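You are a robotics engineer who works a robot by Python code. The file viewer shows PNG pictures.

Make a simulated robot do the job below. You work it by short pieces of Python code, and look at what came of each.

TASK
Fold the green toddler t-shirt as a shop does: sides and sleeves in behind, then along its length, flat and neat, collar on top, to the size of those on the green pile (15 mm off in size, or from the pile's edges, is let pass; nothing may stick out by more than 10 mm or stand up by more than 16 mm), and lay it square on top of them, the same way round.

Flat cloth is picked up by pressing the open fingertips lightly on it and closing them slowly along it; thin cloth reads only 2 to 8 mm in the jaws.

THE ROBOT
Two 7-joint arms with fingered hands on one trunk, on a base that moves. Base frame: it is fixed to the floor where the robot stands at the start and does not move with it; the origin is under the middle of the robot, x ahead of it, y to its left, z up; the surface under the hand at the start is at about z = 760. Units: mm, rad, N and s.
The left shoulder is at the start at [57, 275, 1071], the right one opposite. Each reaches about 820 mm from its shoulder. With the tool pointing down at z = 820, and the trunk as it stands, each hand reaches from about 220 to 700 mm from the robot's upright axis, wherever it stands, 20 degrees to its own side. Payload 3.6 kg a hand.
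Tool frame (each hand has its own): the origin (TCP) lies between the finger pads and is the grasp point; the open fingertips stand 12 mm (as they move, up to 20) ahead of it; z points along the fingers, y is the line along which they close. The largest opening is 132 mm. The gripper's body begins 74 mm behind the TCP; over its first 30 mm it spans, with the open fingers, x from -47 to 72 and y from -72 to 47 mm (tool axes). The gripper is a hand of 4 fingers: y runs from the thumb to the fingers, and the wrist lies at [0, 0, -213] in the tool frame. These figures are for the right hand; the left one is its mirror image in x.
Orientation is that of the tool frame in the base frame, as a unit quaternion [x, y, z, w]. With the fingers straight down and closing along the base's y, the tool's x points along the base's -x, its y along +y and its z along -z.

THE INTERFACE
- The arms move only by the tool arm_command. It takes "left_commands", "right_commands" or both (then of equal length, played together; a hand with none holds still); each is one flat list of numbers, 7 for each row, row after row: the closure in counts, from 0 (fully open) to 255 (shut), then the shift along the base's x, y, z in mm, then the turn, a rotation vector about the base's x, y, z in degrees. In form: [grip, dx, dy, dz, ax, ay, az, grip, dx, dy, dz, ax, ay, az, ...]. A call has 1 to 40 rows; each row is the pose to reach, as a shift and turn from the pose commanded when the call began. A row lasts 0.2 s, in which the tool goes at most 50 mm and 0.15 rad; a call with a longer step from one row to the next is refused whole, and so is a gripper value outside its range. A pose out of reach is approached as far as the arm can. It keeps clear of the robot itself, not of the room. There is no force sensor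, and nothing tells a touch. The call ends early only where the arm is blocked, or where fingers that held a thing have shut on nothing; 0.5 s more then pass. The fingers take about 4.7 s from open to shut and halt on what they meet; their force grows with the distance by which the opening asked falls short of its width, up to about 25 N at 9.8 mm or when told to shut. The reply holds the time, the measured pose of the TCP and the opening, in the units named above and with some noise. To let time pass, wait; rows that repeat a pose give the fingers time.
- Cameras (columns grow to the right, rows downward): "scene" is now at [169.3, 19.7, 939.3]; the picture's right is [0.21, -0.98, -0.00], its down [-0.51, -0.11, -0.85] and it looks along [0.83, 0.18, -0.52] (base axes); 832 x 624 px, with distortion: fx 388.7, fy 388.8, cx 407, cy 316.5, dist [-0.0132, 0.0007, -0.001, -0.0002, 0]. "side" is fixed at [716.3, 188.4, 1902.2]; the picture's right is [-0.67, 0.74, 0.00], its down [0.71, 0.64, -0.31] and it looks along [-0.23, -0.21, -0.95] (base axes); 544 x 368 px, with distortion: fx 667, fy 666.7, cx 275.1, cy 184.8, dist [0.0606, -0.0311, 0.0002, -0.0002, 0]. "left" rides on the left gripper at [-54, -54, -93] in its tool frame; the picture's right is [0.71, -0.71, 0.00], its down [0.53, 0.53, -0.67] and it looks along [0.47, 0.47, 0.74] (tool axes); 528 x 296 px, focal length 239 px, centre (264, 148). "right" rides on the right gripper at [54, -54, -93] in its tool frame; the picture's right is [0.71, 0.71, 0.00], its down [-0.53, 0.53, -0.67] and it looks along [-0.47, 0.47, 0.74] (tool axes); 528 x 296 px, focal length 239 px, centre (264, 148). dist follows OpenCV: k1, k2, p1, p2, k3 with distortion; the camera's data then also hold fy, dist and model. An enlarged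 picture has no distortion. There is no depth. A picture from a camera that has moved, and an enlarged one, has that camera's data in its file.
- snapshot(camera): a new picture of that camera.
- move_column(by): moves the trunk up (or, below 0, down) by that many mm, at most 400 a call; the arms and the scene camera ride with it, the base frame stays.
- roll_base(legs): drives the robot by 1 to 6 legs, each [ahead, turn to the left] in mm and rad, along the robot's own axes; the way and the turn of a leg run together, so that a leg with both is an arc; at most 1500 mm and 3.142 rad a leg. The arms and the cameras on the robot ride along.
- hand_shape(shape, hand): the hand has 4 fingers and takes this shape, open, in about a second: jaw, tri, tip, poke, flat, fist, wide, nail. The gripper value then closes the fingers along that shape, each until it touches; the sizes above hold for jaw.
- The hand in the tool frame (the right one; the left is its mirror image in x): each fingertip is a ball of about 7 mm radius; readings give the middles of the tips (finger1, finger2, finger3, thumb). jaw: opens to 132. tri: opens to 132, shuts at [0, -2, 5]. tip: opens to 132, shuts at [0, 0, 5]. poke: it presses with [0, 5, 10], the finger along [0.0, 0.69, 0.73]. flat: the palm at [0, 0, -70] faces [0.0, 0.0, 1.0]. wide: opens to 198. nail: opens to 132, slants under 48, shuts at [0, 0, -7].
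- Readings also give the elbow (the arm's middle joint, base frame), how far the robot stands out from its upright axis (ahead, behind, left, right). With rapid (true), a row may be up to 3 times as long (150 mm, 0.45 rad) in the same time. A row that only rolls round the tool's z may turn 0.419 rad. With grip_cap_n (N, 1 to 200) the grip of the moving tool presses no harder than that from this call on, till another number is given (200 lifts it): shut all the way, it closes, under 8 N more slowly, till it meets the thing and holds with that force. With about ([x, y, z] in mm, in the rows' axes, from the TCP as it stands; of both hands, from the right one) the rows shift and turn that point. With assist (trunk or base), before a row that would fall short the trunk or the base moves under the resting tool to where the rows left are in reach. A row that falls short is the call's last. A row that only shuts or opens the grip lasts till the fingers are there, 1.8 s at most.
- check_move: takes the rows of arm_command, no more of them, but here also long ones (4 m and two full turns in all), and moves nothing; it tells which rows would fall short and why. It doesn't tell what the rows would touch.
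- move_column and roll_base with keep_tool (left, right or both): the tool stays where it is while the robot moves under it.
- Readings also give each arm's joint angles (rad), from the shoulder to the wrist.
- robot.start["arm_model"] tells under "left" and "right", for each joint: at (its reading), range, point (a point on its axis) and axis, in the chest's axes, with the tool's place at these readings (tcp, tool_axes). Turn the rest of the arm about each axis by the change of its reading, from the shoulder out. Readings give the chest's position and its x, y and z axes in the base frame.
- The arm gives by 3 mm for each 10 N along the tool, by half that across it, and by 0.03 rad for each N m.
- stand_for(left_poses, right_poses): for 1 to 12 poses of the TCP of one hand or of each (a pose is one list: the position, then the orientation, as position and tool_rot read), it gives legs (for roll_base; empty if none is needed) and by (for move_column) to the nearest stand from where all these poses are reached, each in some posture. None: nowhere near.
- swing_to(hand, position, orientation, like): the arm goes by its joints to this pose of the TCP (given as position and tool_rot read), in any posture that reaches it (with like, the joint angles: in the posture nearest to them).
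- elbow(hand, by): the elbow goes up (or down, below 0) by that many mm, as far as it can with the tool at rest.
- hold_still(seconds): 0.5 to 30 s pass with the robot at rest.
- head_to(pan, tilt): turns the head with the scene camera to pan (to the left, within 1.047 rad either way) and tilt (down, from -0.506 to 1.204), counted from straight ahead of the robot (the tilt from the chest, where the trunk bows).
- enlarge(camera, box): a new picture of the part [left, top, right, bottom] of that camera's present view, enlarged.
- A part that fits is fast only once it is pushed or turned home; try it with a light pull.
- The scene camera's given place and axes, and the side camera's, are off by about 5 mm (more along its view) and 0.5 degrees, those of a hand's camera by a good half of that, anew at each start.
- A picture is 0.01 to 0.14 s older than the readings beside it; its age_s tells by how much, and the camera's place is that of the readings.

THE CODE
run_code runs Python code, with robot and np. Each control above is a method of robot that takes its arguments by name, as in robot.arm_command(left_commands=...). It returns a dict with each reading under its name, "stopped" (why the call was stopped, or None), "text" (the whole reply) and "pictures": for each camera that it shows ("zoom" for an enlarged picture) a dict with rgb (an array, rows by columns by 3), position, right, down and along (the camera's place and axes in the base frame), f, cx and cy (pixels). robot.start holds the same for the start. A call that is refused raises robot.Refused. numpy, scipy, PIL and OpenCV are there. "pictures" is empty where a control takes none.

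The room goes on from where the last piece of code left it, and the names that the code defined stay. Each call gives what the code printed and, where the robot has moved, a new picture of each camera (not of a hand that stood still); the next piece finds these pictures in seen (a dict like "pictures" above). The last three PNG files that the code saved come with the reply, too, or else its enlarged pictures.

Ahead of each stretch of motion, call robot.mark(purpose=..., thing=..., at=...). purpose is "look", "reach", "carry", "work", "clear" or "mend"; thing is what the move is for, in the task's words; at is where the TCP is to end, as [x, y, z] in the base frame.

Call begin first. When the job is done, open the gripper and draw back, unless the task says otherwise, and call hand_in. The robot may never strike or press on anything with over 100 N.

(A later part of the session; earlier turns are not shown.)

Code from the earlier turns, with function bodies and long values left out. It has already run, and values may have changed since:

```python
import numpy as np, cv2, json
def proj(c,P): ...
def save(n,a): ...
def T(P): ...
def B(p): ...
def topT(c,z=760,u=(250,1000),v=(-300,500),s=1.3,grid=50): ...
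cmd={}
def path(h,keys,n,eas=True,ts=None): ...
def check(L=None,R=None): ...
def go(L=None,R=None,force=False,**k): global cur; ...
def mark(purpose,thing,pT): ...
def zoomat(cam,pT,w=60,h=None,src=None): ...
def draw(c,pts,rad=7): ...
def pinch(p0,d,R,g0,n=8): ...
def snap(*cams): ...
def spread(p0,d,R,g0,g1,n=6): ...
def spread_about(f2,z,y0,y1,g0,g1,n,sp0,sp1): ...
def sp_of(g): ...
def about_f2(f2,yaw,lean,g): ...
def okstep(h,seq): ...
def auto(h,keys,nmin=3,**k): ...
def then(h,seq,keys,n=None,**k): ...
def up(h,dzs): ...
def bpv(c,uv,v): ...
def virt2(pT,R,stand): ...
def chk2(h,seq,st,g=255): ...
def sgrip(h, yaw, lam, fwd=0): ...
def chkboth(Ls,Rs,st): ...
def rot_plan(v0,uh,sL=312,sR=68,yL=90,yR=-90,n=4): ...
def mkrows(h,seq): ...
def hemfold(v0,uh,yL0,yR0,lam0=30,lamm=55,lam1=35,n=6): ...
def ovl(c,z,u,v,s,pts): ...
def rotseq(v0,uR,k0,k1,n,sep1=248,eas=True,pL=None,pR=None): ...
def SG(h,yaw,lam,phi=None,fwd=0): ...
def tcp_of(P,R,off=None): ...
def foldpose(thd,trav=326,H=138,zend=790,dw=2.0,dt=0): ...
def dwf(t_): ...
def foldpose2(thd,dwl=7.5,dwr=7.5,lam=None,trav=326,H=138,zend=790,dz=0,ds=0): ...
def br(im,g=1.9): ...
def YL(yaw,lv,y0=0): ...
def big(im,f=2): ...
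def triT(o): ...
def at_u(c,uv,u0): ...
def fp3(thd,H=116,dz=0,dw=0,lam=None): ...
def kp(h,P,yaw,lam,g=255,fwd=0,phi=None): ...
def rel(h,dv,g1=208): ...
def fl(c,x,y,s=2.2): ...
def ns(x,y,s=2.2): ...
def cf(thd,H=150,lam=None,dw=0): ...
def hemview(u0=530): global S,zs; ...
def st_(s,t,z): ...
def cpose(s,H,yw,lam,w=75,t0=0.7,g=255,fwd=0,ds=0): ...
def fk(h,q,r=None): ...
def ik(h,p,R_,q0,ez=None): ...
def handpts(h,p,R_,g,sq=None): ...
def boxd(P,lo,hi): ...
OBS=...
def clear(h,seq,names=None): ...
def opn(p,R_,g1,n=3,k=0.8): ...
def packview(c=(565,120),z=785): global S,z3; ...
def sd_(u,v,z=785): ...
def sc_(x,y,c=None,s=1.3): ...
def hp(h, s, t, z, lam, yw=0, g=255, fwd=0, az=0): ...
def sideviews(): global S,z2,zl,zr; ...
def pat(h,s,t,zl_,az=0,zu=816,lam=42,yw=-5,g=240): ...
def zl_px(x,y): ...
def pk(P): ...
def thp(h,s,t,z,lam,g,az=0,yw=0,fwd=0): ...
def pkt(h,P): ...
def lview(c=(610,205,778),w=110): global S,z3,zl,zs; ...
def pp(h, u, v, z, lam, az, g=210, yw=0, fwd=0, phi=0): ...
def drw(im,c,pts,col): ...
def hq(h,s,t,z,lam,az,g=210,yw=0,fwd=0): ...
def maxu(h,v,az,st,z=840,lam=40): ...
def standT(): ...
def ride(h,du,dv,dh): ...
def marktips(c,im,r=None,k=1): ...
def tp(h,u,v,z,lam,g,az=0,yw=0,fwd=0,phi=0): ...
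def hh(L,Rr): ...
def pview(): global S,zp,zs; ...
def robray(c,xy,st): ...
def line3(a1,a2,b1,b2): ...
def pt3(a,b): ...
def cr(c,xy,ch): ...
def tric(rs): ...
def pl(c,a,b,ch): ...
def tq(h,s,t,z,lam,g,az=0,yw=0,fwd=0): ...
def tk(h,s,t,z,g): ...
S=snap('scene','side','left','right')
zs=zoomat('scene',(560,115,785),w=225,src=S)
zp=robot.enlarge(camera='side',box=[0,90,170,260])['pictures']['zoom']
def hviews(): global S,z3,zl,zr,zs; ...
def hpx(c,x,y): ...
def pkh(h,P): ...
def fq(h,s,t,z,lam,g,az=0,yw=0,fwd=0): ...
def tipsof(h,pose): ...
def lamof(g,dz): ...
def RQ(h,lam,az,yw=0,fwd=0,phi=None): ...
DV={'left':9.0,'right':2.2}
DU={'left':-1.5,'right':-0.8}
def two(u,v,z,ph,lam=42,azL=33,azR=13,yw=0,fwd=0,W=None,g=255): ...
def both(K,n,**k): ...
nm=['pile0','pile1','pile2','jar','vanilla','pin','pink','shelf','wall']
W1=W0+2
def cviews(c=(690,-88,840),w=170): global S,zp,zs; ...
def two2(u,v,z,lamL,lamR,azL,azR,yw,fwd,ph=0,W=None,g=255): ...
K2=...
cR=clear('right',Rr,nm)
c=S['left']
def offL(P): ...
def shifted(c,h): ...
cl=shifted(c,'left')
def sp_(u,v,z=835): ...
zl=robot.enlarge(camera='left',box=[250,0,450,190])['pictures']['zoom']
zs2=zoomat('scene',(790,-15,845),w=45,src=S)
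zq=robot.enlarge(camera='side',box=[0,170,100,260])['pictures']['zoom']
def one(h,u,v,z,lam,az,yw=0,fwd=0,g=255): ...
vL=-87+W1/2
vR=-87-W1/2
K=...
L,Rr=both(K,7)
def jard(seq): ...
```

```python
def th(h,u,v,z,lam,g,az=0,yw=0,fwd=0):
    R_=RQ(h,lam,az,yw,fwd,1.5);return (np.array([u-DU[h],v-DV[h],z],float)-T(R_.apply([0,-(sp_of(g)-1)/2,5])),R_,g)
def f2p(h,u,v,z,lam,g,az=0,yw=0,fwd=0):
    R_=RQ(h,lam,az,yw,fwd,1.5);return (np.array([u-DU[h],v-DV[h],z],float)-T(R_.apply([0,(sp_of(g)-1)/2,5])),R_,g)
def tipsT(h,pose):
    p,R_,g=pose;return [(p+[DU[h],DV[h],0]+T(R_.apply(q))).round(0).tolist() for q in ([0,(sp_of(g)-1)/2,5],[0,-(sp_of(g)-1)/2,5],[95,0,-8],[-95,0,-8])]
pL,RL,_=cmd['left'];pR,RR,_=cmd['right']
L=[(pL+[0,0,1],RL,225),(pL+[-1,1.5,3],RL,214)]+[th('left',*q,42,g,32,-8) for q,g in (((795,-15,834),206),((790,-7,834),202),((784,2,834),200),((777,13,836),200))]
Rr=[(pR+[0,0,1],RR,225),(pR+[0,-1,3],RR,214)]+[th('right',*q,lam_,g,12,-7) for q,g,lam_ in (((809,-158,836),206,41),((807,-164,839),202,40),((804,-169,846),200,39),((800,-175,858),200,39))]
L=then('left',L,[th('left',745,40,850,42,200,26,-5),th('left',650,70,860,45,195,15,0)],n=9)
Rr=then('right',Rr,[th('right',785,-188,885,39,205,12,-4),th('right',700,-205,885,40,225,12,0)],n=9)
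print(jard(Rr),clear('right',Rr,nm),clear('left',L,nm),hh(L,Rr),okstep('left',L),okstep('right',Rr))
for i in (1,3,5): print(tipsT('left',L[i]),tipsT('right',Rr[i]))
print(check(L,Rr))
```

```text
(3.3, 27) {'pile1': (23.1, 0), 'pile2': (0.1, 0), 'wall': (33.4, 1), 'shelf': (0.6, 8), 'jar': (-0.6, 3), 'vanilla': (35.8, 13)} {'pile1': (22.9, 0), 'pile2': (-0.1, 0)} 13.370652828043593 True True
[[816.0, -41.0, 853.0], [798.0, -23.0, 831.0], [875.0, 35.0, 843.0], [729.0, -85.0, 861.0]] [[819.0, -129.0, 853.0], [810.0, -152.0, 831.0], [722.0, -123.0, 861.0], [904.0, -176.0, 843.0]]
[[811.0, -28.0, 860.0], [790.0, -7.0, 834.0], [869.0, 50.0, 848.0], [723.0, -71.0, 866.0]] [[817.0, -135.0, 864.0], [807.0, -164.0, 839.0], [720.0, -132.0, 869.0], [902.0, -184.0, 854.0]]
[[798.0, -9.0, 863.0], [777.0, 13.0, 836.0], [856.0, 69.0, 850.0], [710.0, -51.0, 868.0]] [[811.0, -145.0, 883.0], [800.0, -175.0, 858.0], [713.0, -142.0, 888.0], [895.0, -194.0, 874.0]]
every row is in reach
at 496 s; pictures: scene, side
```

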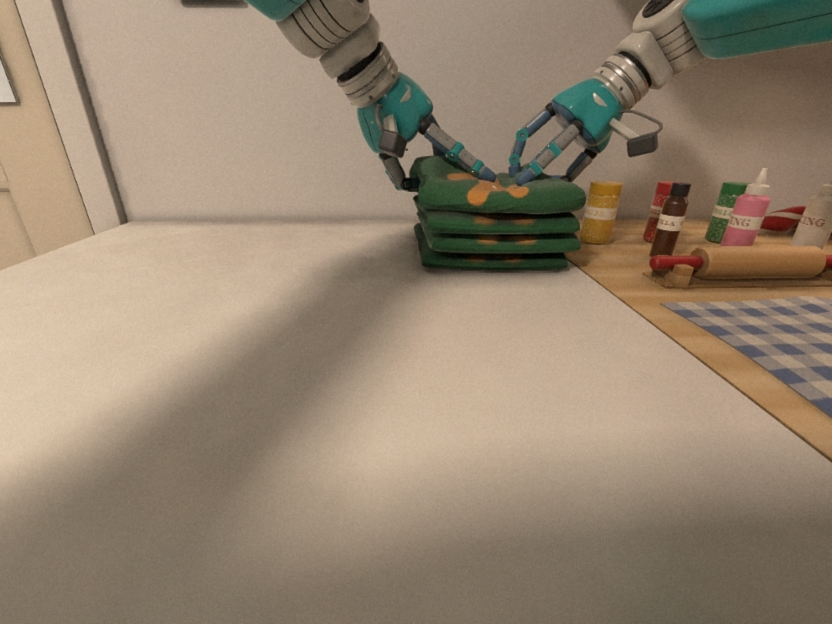

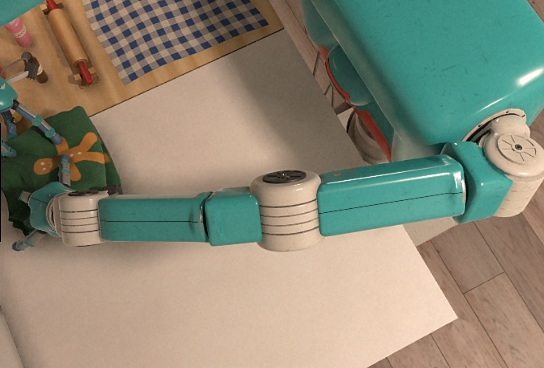

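```python
Rr=[(pR+[0,0,2],RR,225),(pR+[0,0,6],RR,214)]+[th('right',*q,lam_,g,12,-7) for q,g,lam_ in (((809,-156,840),206,41),((806,-161,846),202,40),((802,-167,853),200,40),((796,-174,861),200,41))]
Rr=then('right',Rr,[th('right',765,-190,868,42,205,12,-4),th('right',690,-205,872,42,225,12,0)],n=9)
cR=clear('right',Rr,['shelf','vanilla','pin','pink','wall']);print(jard(Rr),cR,hh(L,Rr))
assert jard(Rr)[0]>7 and min(v[0] for v in cR.values())>12
mark('clear','green t-shirt',Rr[-1][0])
r=go(L,Rr)
cviews((720,-88,820),w=135)
zp=robot.enlarge(camera='side',box=[0,90,170,260])['pictures']['zoom']
save('a.png',br(topT(zp,835,u=(640,890),v=(-215,35),s=4,grid=20),1.9))
```

```text
(8.6, 27) {'wall': (33.4, 1), 'shelf': (23.9, 10), 'vanilla': (23.2, 12)} 13.388651613486495
stopped: None t 499.6
left tcp [655.62  49.53 879.3 ] err [ 0.77 -0.16  0.43] rot err 0.003 gap 29.2 
   f2 [661.05  30.62 890.16] th [653.45  61.46 860.51] tool [-0.2, 21.6, 6.2] [1.3, -21.8, 4.8] 
   q [2.138, 0.817, -2.075, 1.693, -0.323, 0.34, 2.243] elbow [ 446.87  389.56 1169.  ]
right tcp [ 692.7 -199.8  884.2] err [ 0.62  0.52 -0.83] rot err 0.006 gap 14.8 
   f2 [ 695.36 -185.63  889.6 ] th [ 692.34 -207.26  870.19] tool [0.0, 14.3, 5.7] [-1.0, -14.9, 5.4] 
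   q [1.438, 1.227, -1.196, 1.48, 2.236, -1.086, -0.948] elbow [ 407.84 -474.24 1040.  ]
at 500 s; pictures: scene, right, left, side, c.png, b.png, a.png
```

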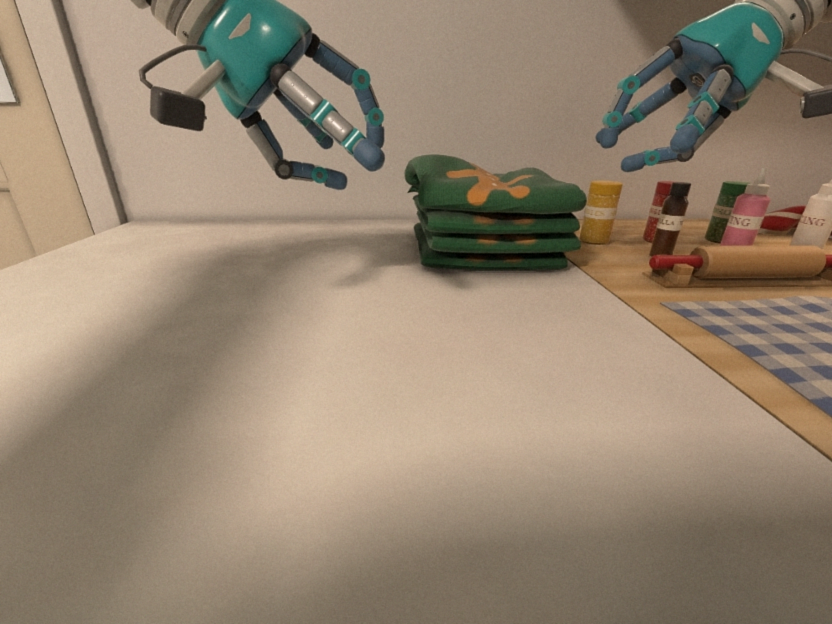

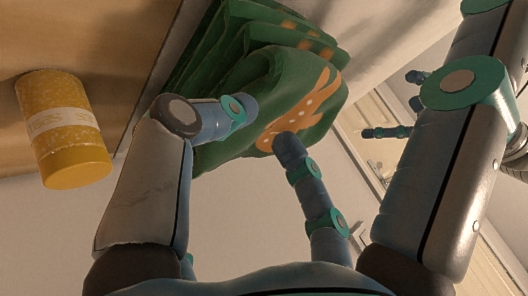

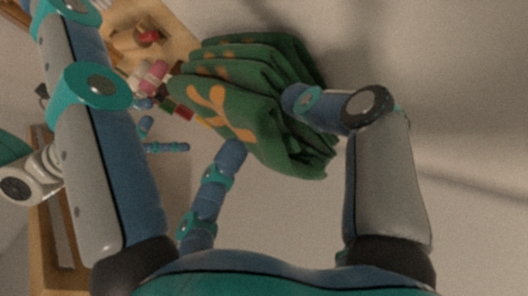

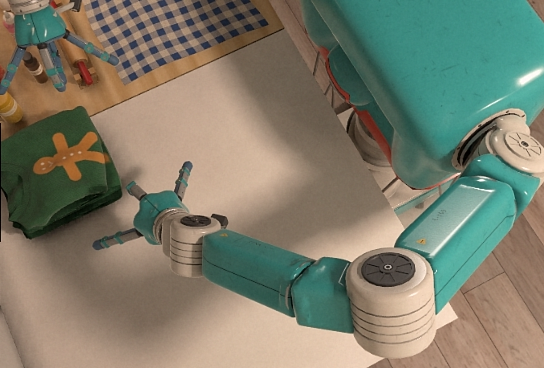

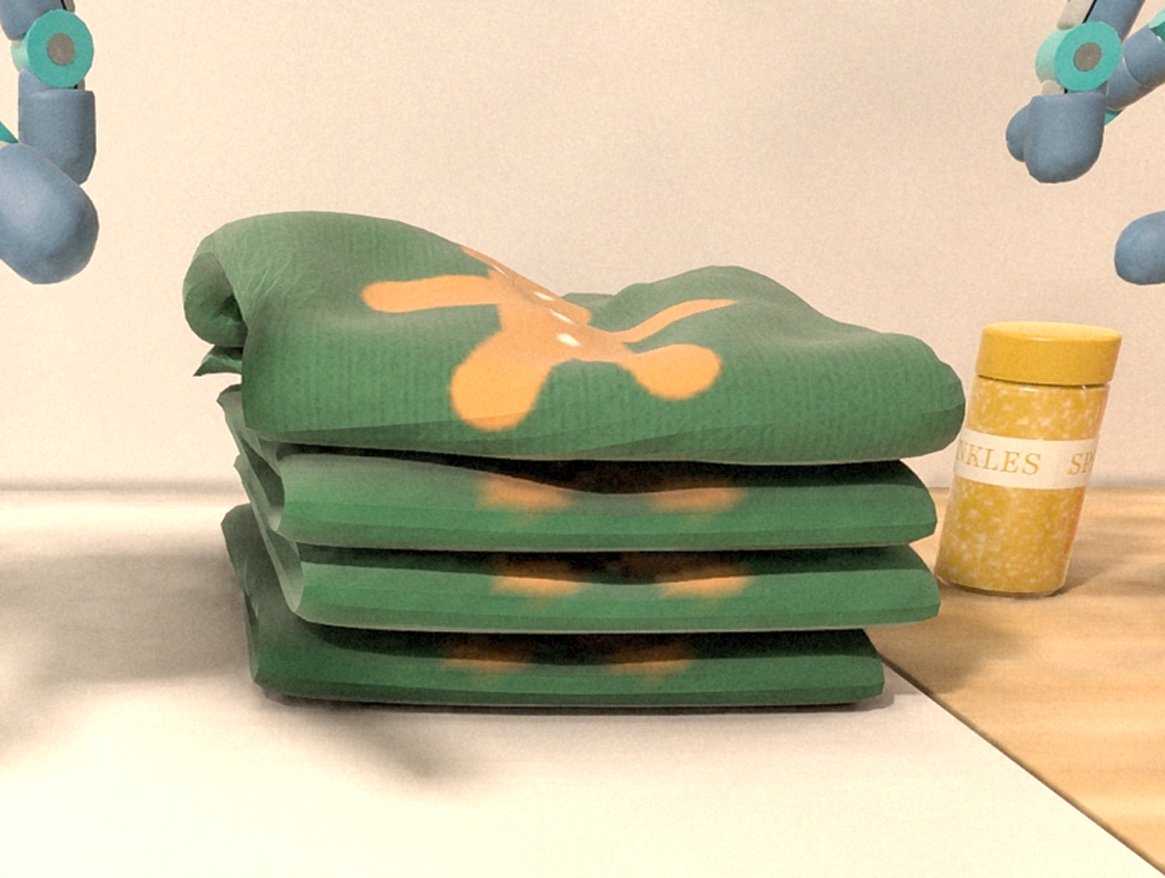

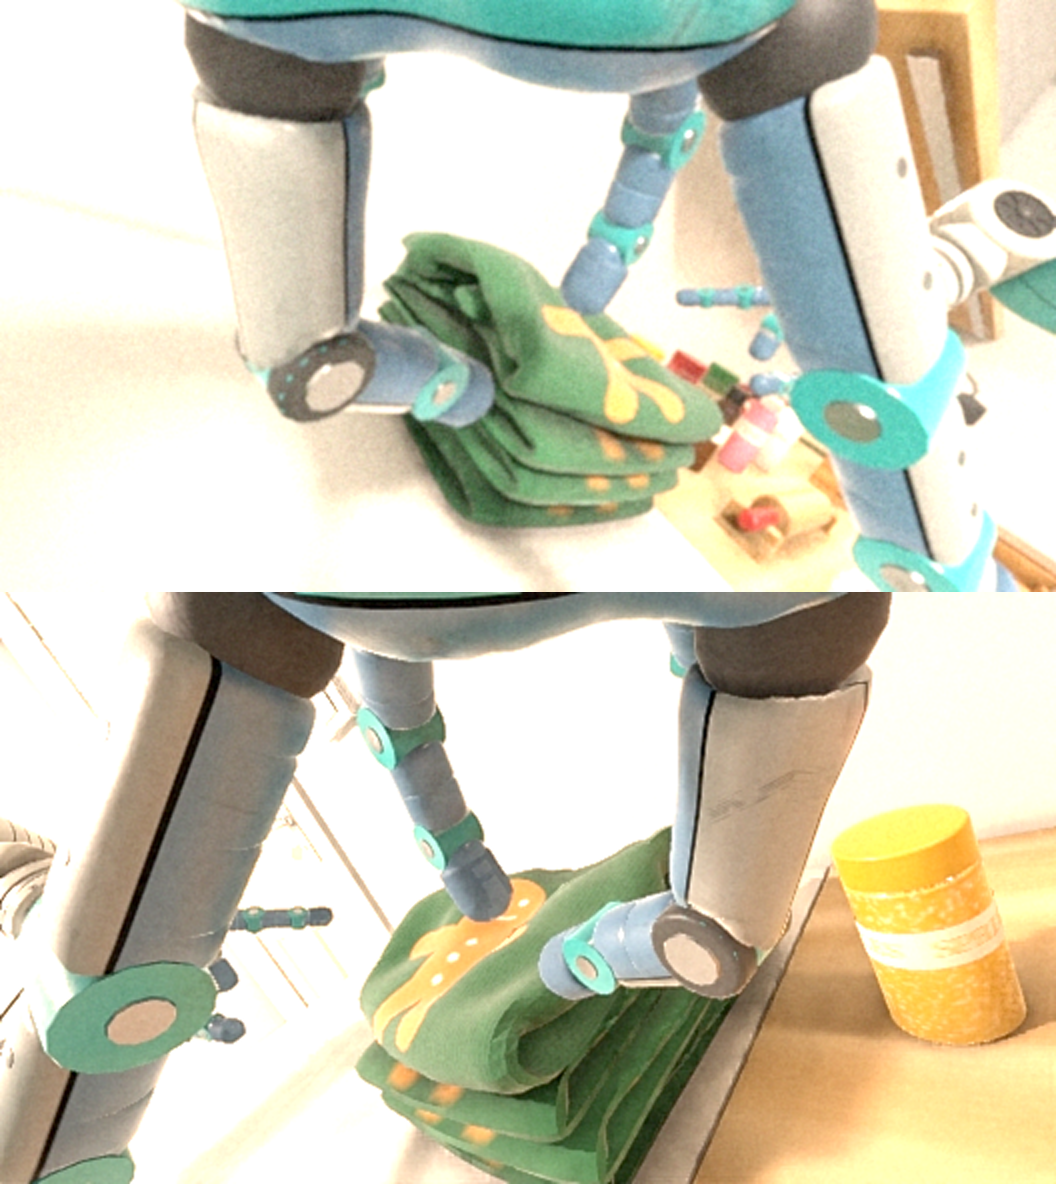

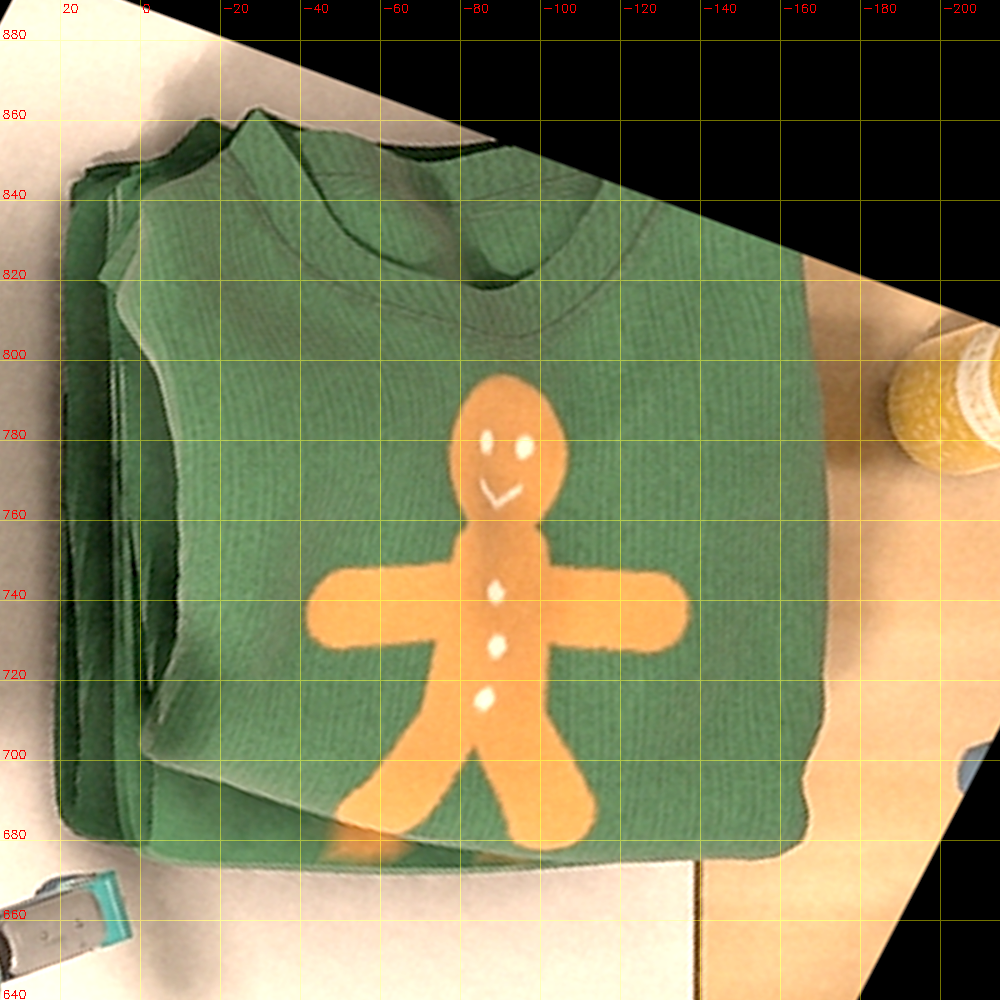

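```python
zl=robot.enlarge(camera='left',box=[225,70,365,190])['pictures']['zoom']
zr=robot.enlarge(camera='right',box=[170,20,350,185])['pictures']['zoom']
save('a.png',big(br(np.ascontiguousarray(zl['rgb'][::-1,::-1]),2.8),2.4))
save('b.png',big(br(np.ascontiguousarray(zr['rgb'][::-1,::-1]),2.8),2.4))
zs2=zoomat('scene',(760,-25,840),w=50,src=S);save('c.png',big(br(zs2['rgb'],2.2),1.3))
for n_,xy,u in [('left crest',(300,212),775),('left crest',(300,212),750),('right crest',(715,266),800),('right near top',(900,335),700),('fold bottom',(700,463),684),('left near top',(300,310),712),('valley',(600,335),730),('hem corner',(195,375),820)]:
    print(n_,at_u(zs,(xy[0]/1.4,xy[1]/1.4),u).round(0))
```

```text
left crest [775. -21. 871.]
left crest [750. -19. 872.]
right crest [ 800. -143.  855.]
right near top [ 700. -156.  848.]
fold bottom [ 684. -107.  822.]
left near top [712. -16. 853.]
valley [730. -93. 845.]
hem corner [820.   5. 823.]
at 500 s; pictures: a.png, b.png, c.png
```

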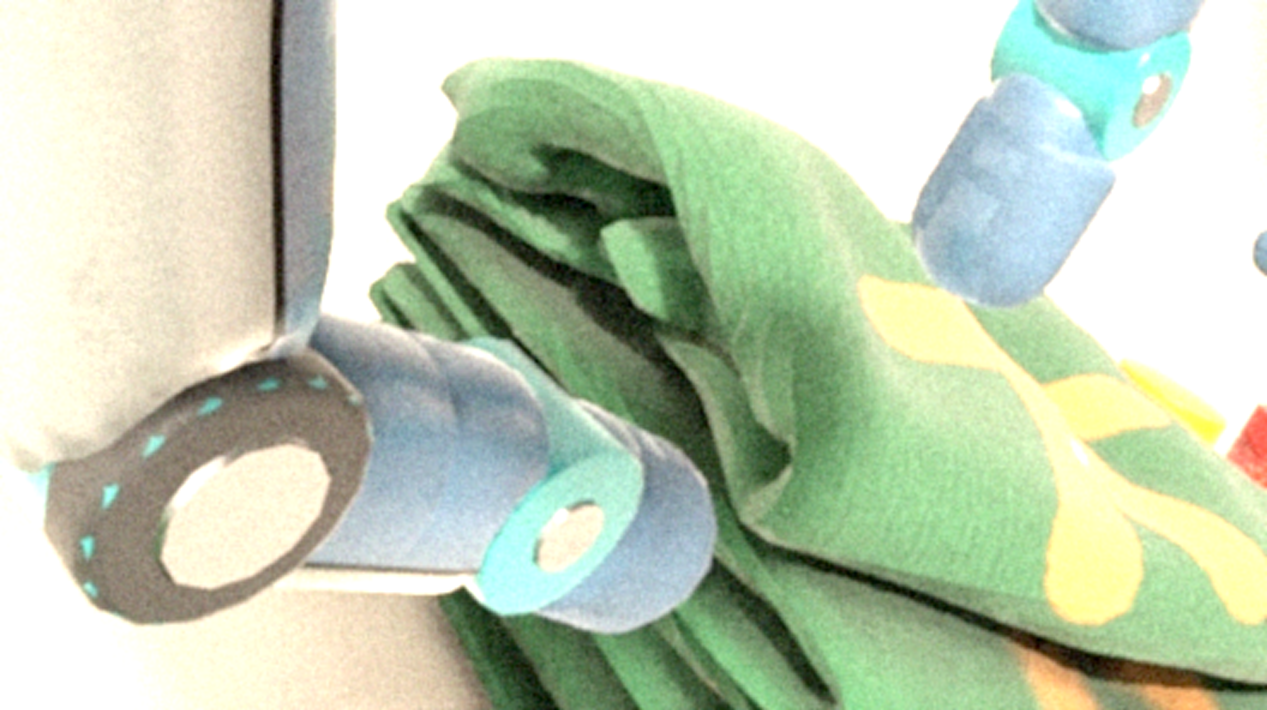

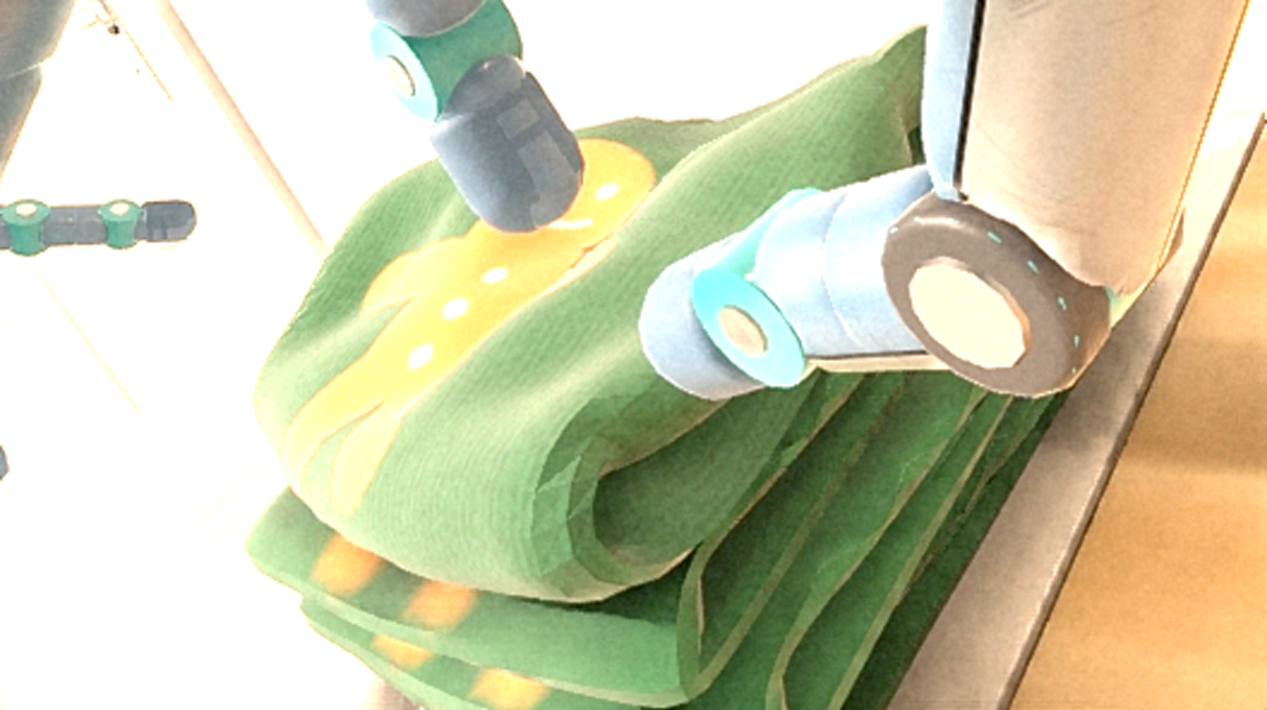

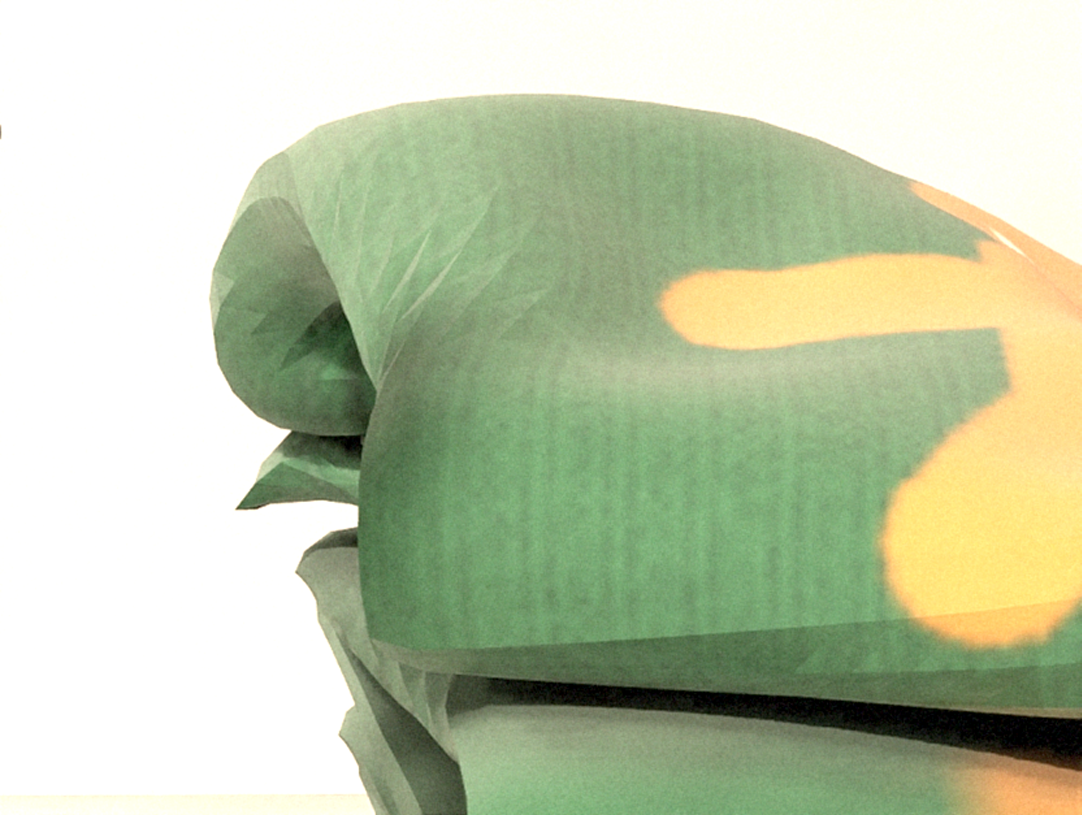

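```python
OBS['arch']=((725,-60,820),(820,0,872));OBS['pack']=((680,-172,820),(860,0,850))
Lc=[th('left',686,10,832,38,175,45,0),f2p('left',716,-20,842,32,240,45,0),f2p('left',692,-26,850,32,240,45,0)]
for q in Lc: print(tipsT('left',q))
st=standT()
for az_ in (25,40,55,70):
    for lam_,g_ in ((50,40),(45,90),(55,90)):
        P=th('right',828,-38,838,lam_,g_,az_,0)
        Pp,r_=handpts('right',*P);lo,hi=OBS['arch'];da=(boxd(Pp,lo,hi)-r_);da=np.delete(da,range(28,34)).min()
        print(az_,lam_,g_,'hh %.0f'%hh(Lc,[P]*3),'arch %.0f'%da,clear('right',[P],['wall','shelf','jar']),chkboth([Lc[0]]*2,[th('right',740,-100,900,lam_,g_,az_,0),P],st)[:60])
```

```text
[[717.0, -19.0, 865.0], [686.0, 10.0, 832.0], [761.0, 70.0, 859.0], [630.0, -68.0, 859.0]]
[[716.0, -20.0, 842.0], [704.0, -8.0, 831.0], [770.0, 60.0, 848.0], [639.0, -78.0, 848.0]]
[[692.0, -26.0, 850.0], [680.0, -14.0, 839.0], [746.0, 54.0, 856.0], [615.0, -84.0, 856.0]]
25 50 40 hh 10 arch -1 {'wall': (10.2, 0)} ok
25 45 90 hh 8 arch 3 {'wall': (11.9, 0)} ok
25 55 90 hh 14 arch 4 {'wall': (15.1, 0)} ok
40 50 40 hh 3 arch -5 {'wall': (16.6, 0)} ok
40 45 90 hh 2 arch -2 {'wall': (19.3, 0)} ok
40 55 90 hh 7 arch -1 {'wall': (24.3, 0)} ok
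55 50 40 hh -12 arch -11 {'wall': (29.4, 0)} ok
55 45 90 hh -15 arch -8 {'wall': (32.9, 0)} ok
55 55 90 hh -20 arch -8 {'wall': (39.3, 0)} ok
70 50 40 hh -8 arch -19 {'wall': (36.8, 0)} ok
70 45 90 hh -10 arch -17 {} ok
70 55 90 hh -19 arch -16 {} ok
at 500 s; pictures: scene, side
```

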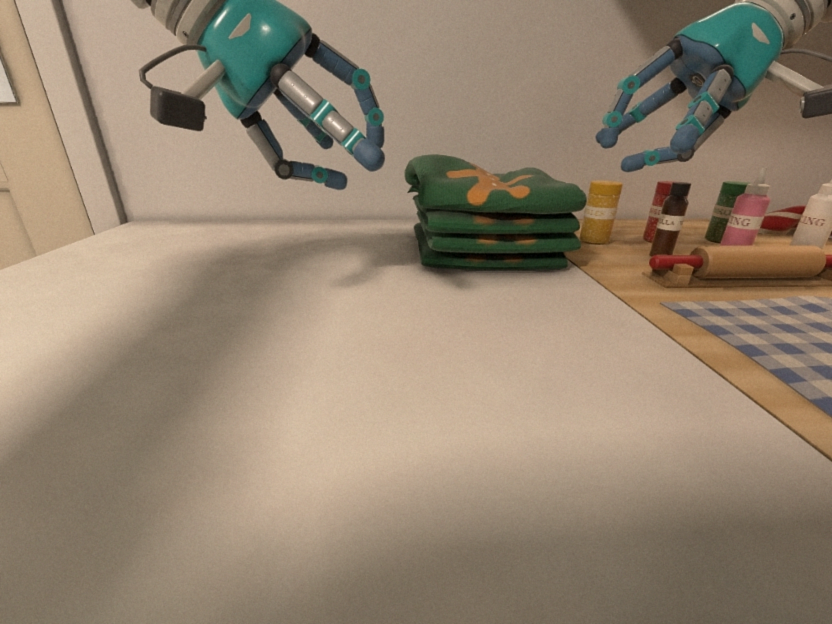

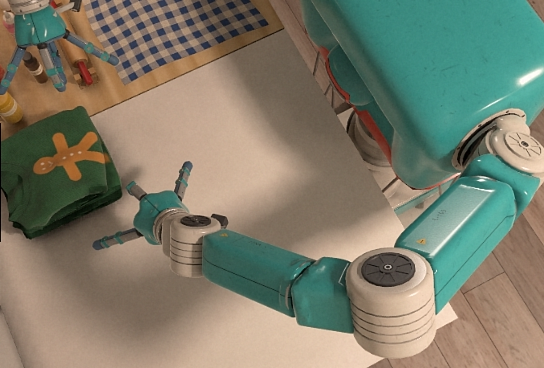

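```python
lamP,gP,azP=47,90,29
n=14
Rr=path('right',[th('right',745,-140,878,44,170,20),th('right',815,-55,876,lamP,105,azP),th('right',829,-38,860,lamP,gP,azP)],n)
Rr+=[th('right',829,-38,z,lamP,gP,azP) for z in (851,843,838,835.5)]
L=path('left',[th('left',668,35,845,41,180,35),th('left',684,12,833,39,172,45)],n+4)
nm2=['wall','shelf','jar','vanilla','pin','pink']
print(clear('right',Rr,nm2),hh(L,Rr),okstep('left',L),okstep('right',Rr),clear('left',L,['pile0','pile1','pile2','arch','pack']))
Pp,r_=handpts('right',*Rr[-1]);print(np.c_[Pp,r_][np.argsort(Pp[:,2]-r_)[:12]].round(0),Pp[-3])
for i in range(2,14,2):
    Pp,r_=handpts('right',*Rr[i]);j=np.argmin(Pp[:,2]-r_);print(i,Pp[j].round(0),r_[j])
print(check(L,Rr))
```

```text
{'wall': (13.0, 17), 'shelf': (8.9, 9), 'vanilla': (32.8, 0)} 17.3805052461715 True True {'pile1': (26.8, 17), 'pile2': (5.5, 17), 'arch': (0.9, 17), 'pack': (-3.9, 17)}
[[830. -41. 835.   7.]
 [826. -47. 837.   8.]
 [823. -54. 839.   8.]
 [819. -60. 840.   9.]
 [816. -67. 842.   9.]
 [813. -73. 844.  10.]
 [813. -73. 844.  10.]
 [811. -76. 855.  11.]
 [810. -79. 867.  11.]
 [808. -81. 878.  11.]
 [755.  26. 880.   7.]
 [927. -64. 880.   7.]] [744.82 -86.49 903.35]
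2 [ 700. -232.  877.] 10.5
4 [ 734. -157.  877.] 7.2
6 [ 759. -127.  878.] 7.2
8 [785. -96. 879.] 7.2
10 [808. -68. 877.] 7.2
12 [825. -47. 867.] 7.2
every row is in reach
at 500 s; pictures: scene, side
```

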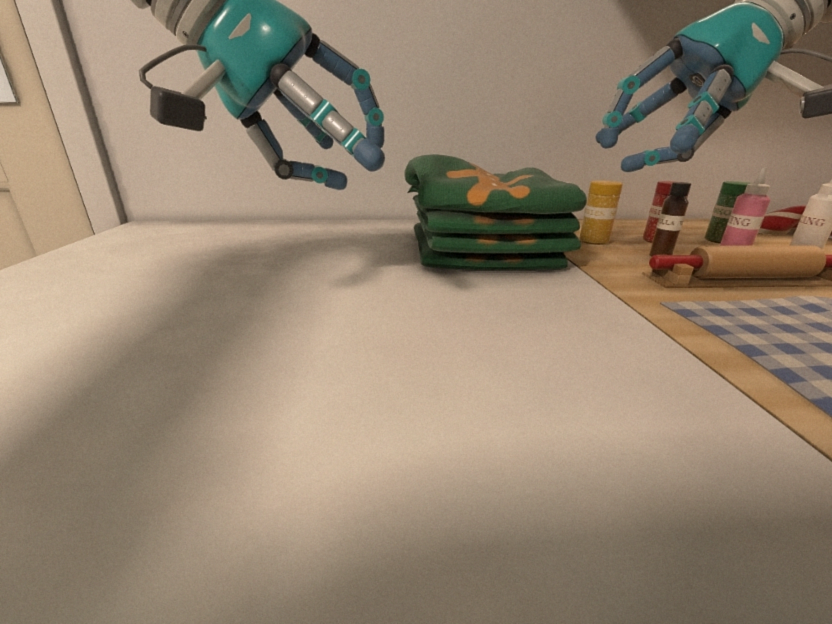

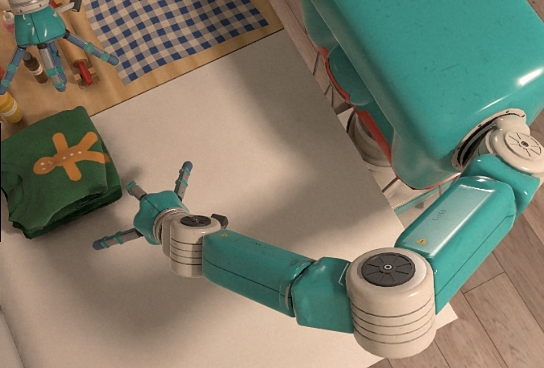

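```python
Rr=path('right',[th('right',745,-140,872,46,170,20),th('right',818,-62,870,48,105,azP),th('right',829,-38,861,lamP,gP,azP)],n)
Rr+=[th('right',829,-38,z,lamP,gP,azP) for z in (851,843,838,835.5)]
cR=clear('right',Rr,nm2);print(cR);assert min(v[0] for v in cR.values())>10
mark('reach','green t-shirt, near-left corner',L[-1][0])
r=go(L,Rr)
def pv(zz=835):
    global S,zs,zp,zl
    S=snap('scene','side','left','right')
    zs=zoomat('scene',(720,-88,825),w=135,src=S)
    save('c.png',big(br(zs['rgb'],1.8),1.4))
    save('b.png',np.vstack([big(br(np.ascontiguousarray(S['left']['rgb'][::-1,::-1]),2.3),2),big(br(np.ascontiguousarray(S['right']['rgb'][::-1,::-1]),2.3),2)]))
    zp=robot.enlarge(camera='side',box=[0,90,170,260])['pictures']['zoom']
    save('a.png',br(topT(zp,zz,u=(640,890),v=(-215,35),s=4,grid=20),1.9))
pv()
```

```text
{'wall': (13.0, 17), 'shelf': (17.5, 9), 'vanilla': (32.5, 0)}
stopped: None t 503.5
left tcp [698.91 -10.2  854.9 ] err [ 0.11 -0.58  0.62] rot err 0.007 gap 40.2 
   f2 [717.64 -27.93 868.  ] th [685.45   2.99 833.02] tool [0.1, 28.3, 6.0] [0.3, -28.4, 5.2] 
   q [2.416, 0.298, -2.452, 1.522, 0.016, 0.112, 2.758] elbow [ 425.91  220.64 1206.9 ]
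right tcp [843.5  -13.36 875.6 ] err [-0.    0.52  0.96] rot err 0.004 gap 84.6 
   f2 [860.13  19.76 907.24] th [830.22 -38.52 836.93] tool [0.5, 48.4, 5.7] [0.2, -47.7, 5.4] 
   q [1.627, 0.485, -1.22, 0.653, 2.061, -0.934, -0.761] elbow [ 504.72 -266.09 1016.  ]
at 505 s; pictures: scene, right, left, side, c.png, b.png, a.png
```

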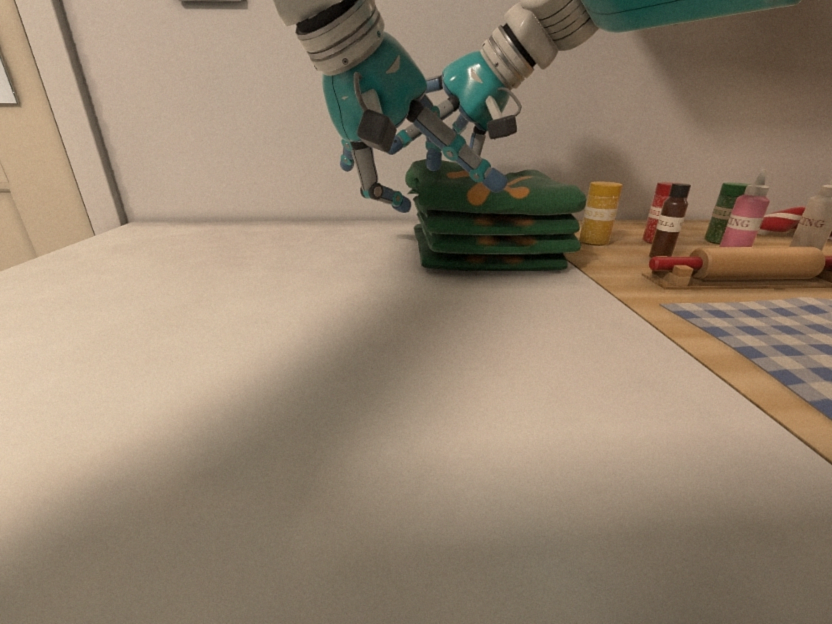

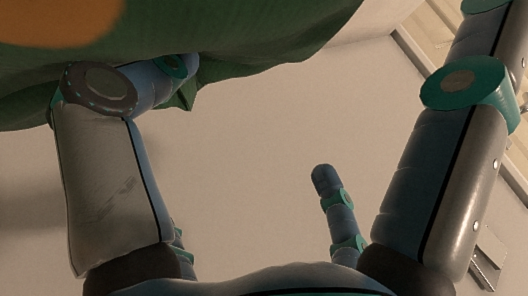

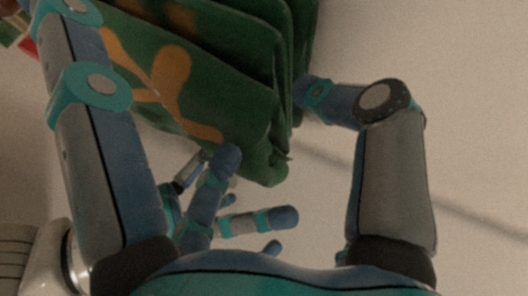

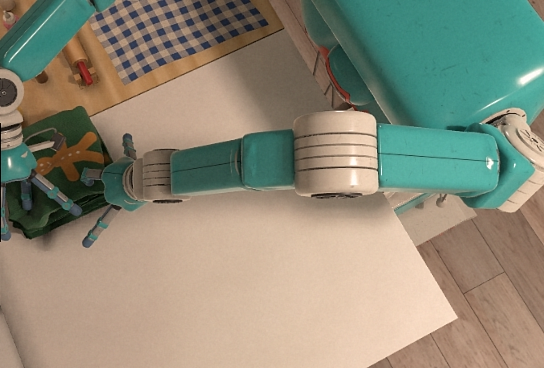

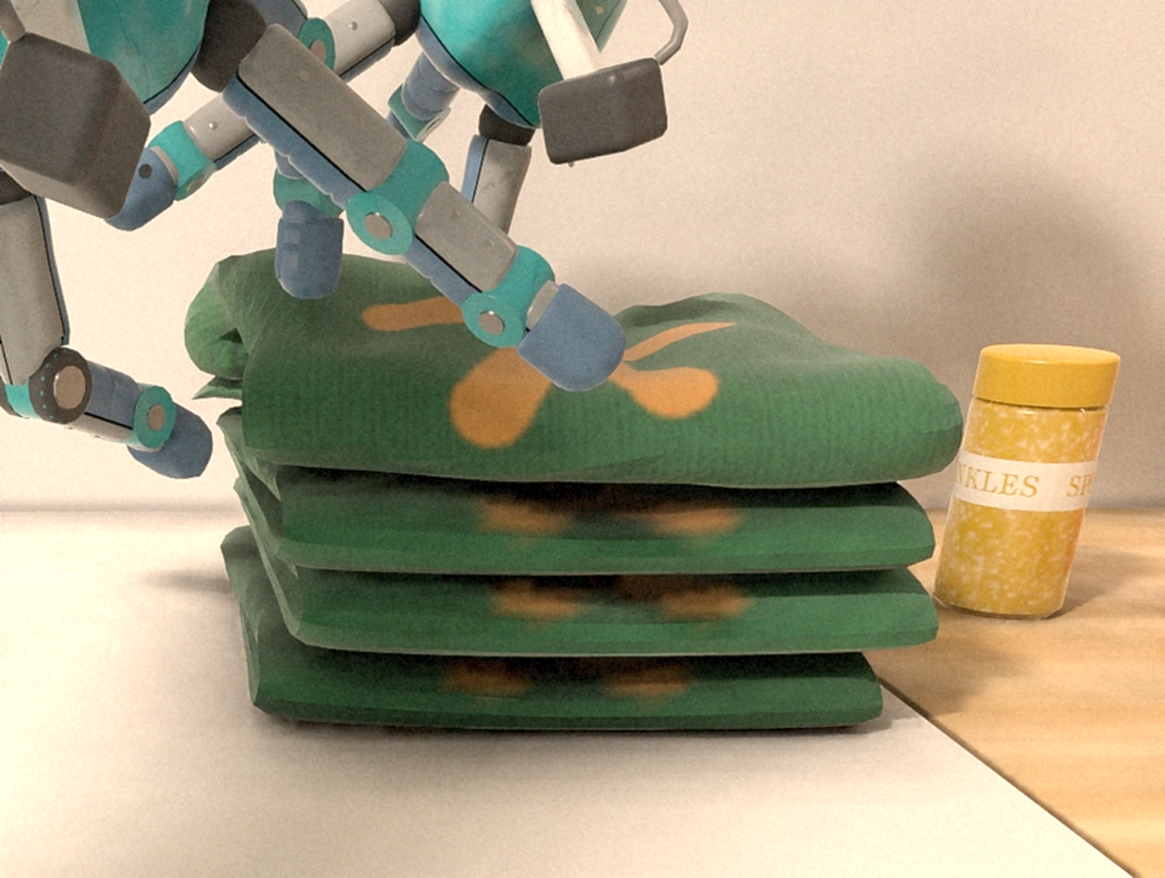

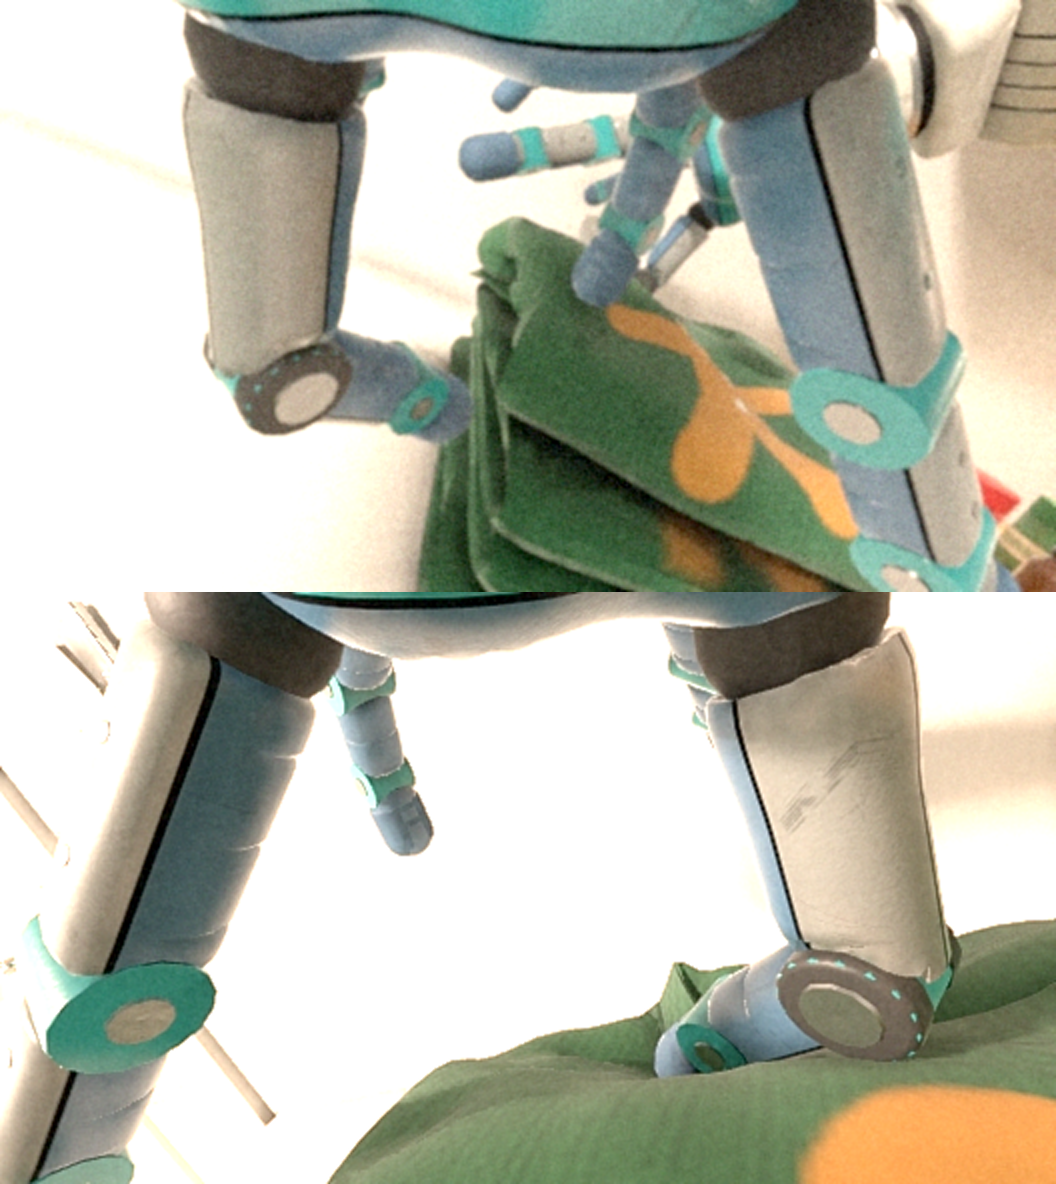

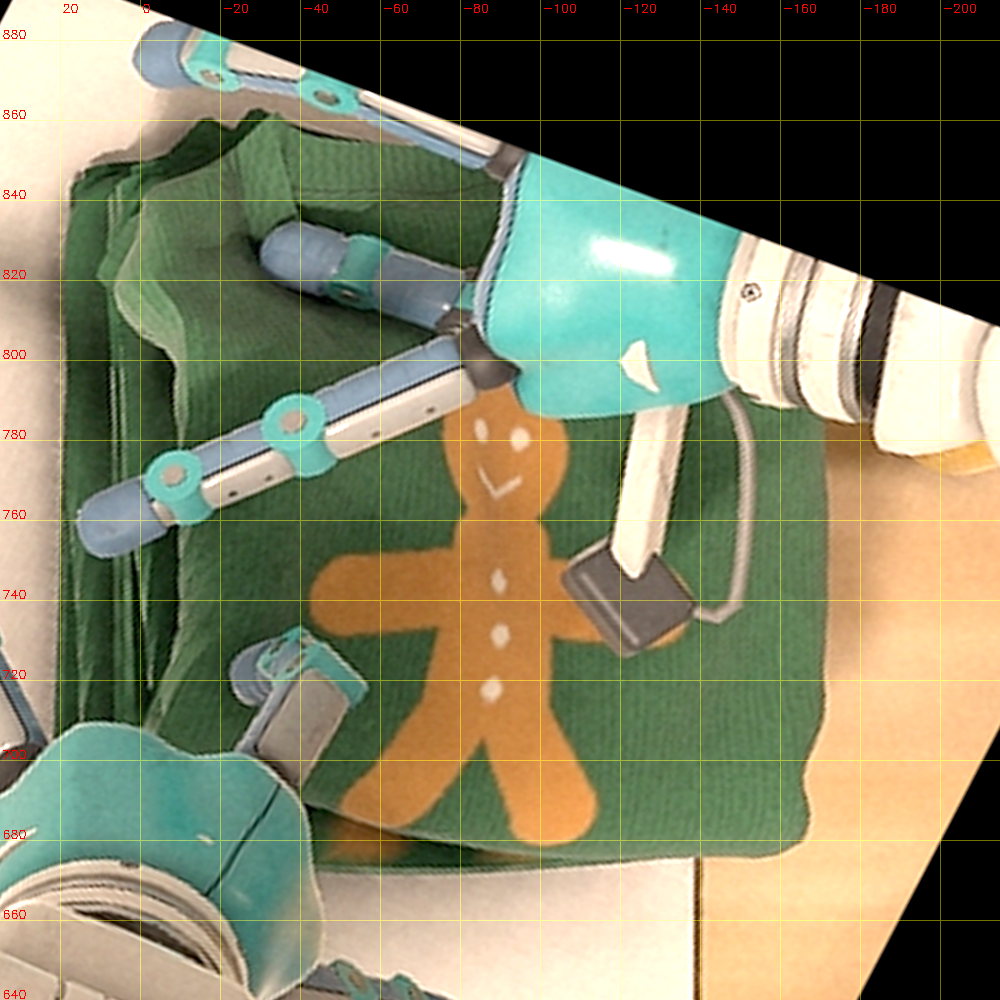

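```python
def gof(sp): return float(np.clip(255*(1-(sp+1-13.3)/132),0,255))
def ft(h,u,v,zf,zt,dh,az,yw=0,fwd=0,g=None):
    sp=np.hypot(dh,zf-zt);lam_=np.degrees(np.arctan2(zf-zt,dh));p,R_,g_=f2p(h,u,v,zf,lam_,gof(sp),az,yw,fwd)
    return (p,R_,g_ if g is None else g)
L=[ft('left',u,v,zf,832.5,dh,45) for u,v,zf,dh in ((719,-19,864,44),(721,-20.5,859,44),(722,-21,853,42),(722,-21,848,39),(722,-21,845,35),(722,-21,843.5,30),(722,-21,843,25),(722,-21,843,21),(722,-21,843,17))]
L+=[(L[-1][0],L[-1][1],255)]*2
for q in L[:9]: print(round(q[2]),tipsT('left',q))
print(okstep('left',L),hh(L,[cmd['right']]*len(L)))
mark('reach','green t-shirt, near-left corner',L[-1][0])
r=go(L,None,grip_cap_n=8)
print(r['left_fingertips'])
pv()
```

```text
174 [[719.0, -19.0, 864.0], [687.0, 11.0, 832.0], [763.0, 70.0, 859.0], [632.0, -68.0, 859.0]]
180 [[721.0, -20.0, 859.0], [689.0, 10.0, 832.0], [766.0, 68.0, 857.0], [635.0, -70.0, 857.0]]
188 [[722.0, -21.0, 853.0], [692.0, 8.0, 832.0], [768.0, 66.0, 854.0], [637.0, -72.0, 854.0]]
198 [[722.0, -21.0, 848.0], [694.0, 6.0, 832.0], [770.0, 65.0, 852.0], [639.0, -73.0, 852.0]]
207 [[722.0, -21.0, 845.0], [697.0, 3.0, 832.0], [772.0, 63.0, 851.0], [641.0, -75.0, 851.0]]
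217 [[722.0, -21.0, 844.0], [700.0, -0.0, 832.0], [773.0, 61.0, 850.0], [642.0, -77.0, 850.0]]
226 [[722.0, -21.0, 843.0], [704.0, -4.0, 832.0], [775.0, 60.0, 850.0], [644.0, -78.0, 850.0]]
233 [[722.0, -21.0, 843.0], [707.0, -7.0, 832.0], [776.0, 59.0, 849.0], [645.0, -79.0, 849.0]]
240 [[722.0, -21.0, 843.0], [710.0, -9.0, 832.0], [776.0, 58.0, 849.0], [645.0, -79.0, 849.0]]
True 0.24545336929147066
NOT MOVED: left hand would fall short: row 4, 5, 6, 7, 8 (row 4: the arm would meet the robot's body; short by 3.0 mm and 0.07 rad; another posture of the arm reaches the last pose; with assist the robot looks for a place from which the rows are in reach)
Traceback (most recent call last):
  File "code249", line 11, in <module>
    print(r['left_fingertips'])
          ~^^^^^^^^^^^^^^^^^^^
TypeError: 'NoneType' object is not subscriptable
at 505 s; pictures: scene, side
```

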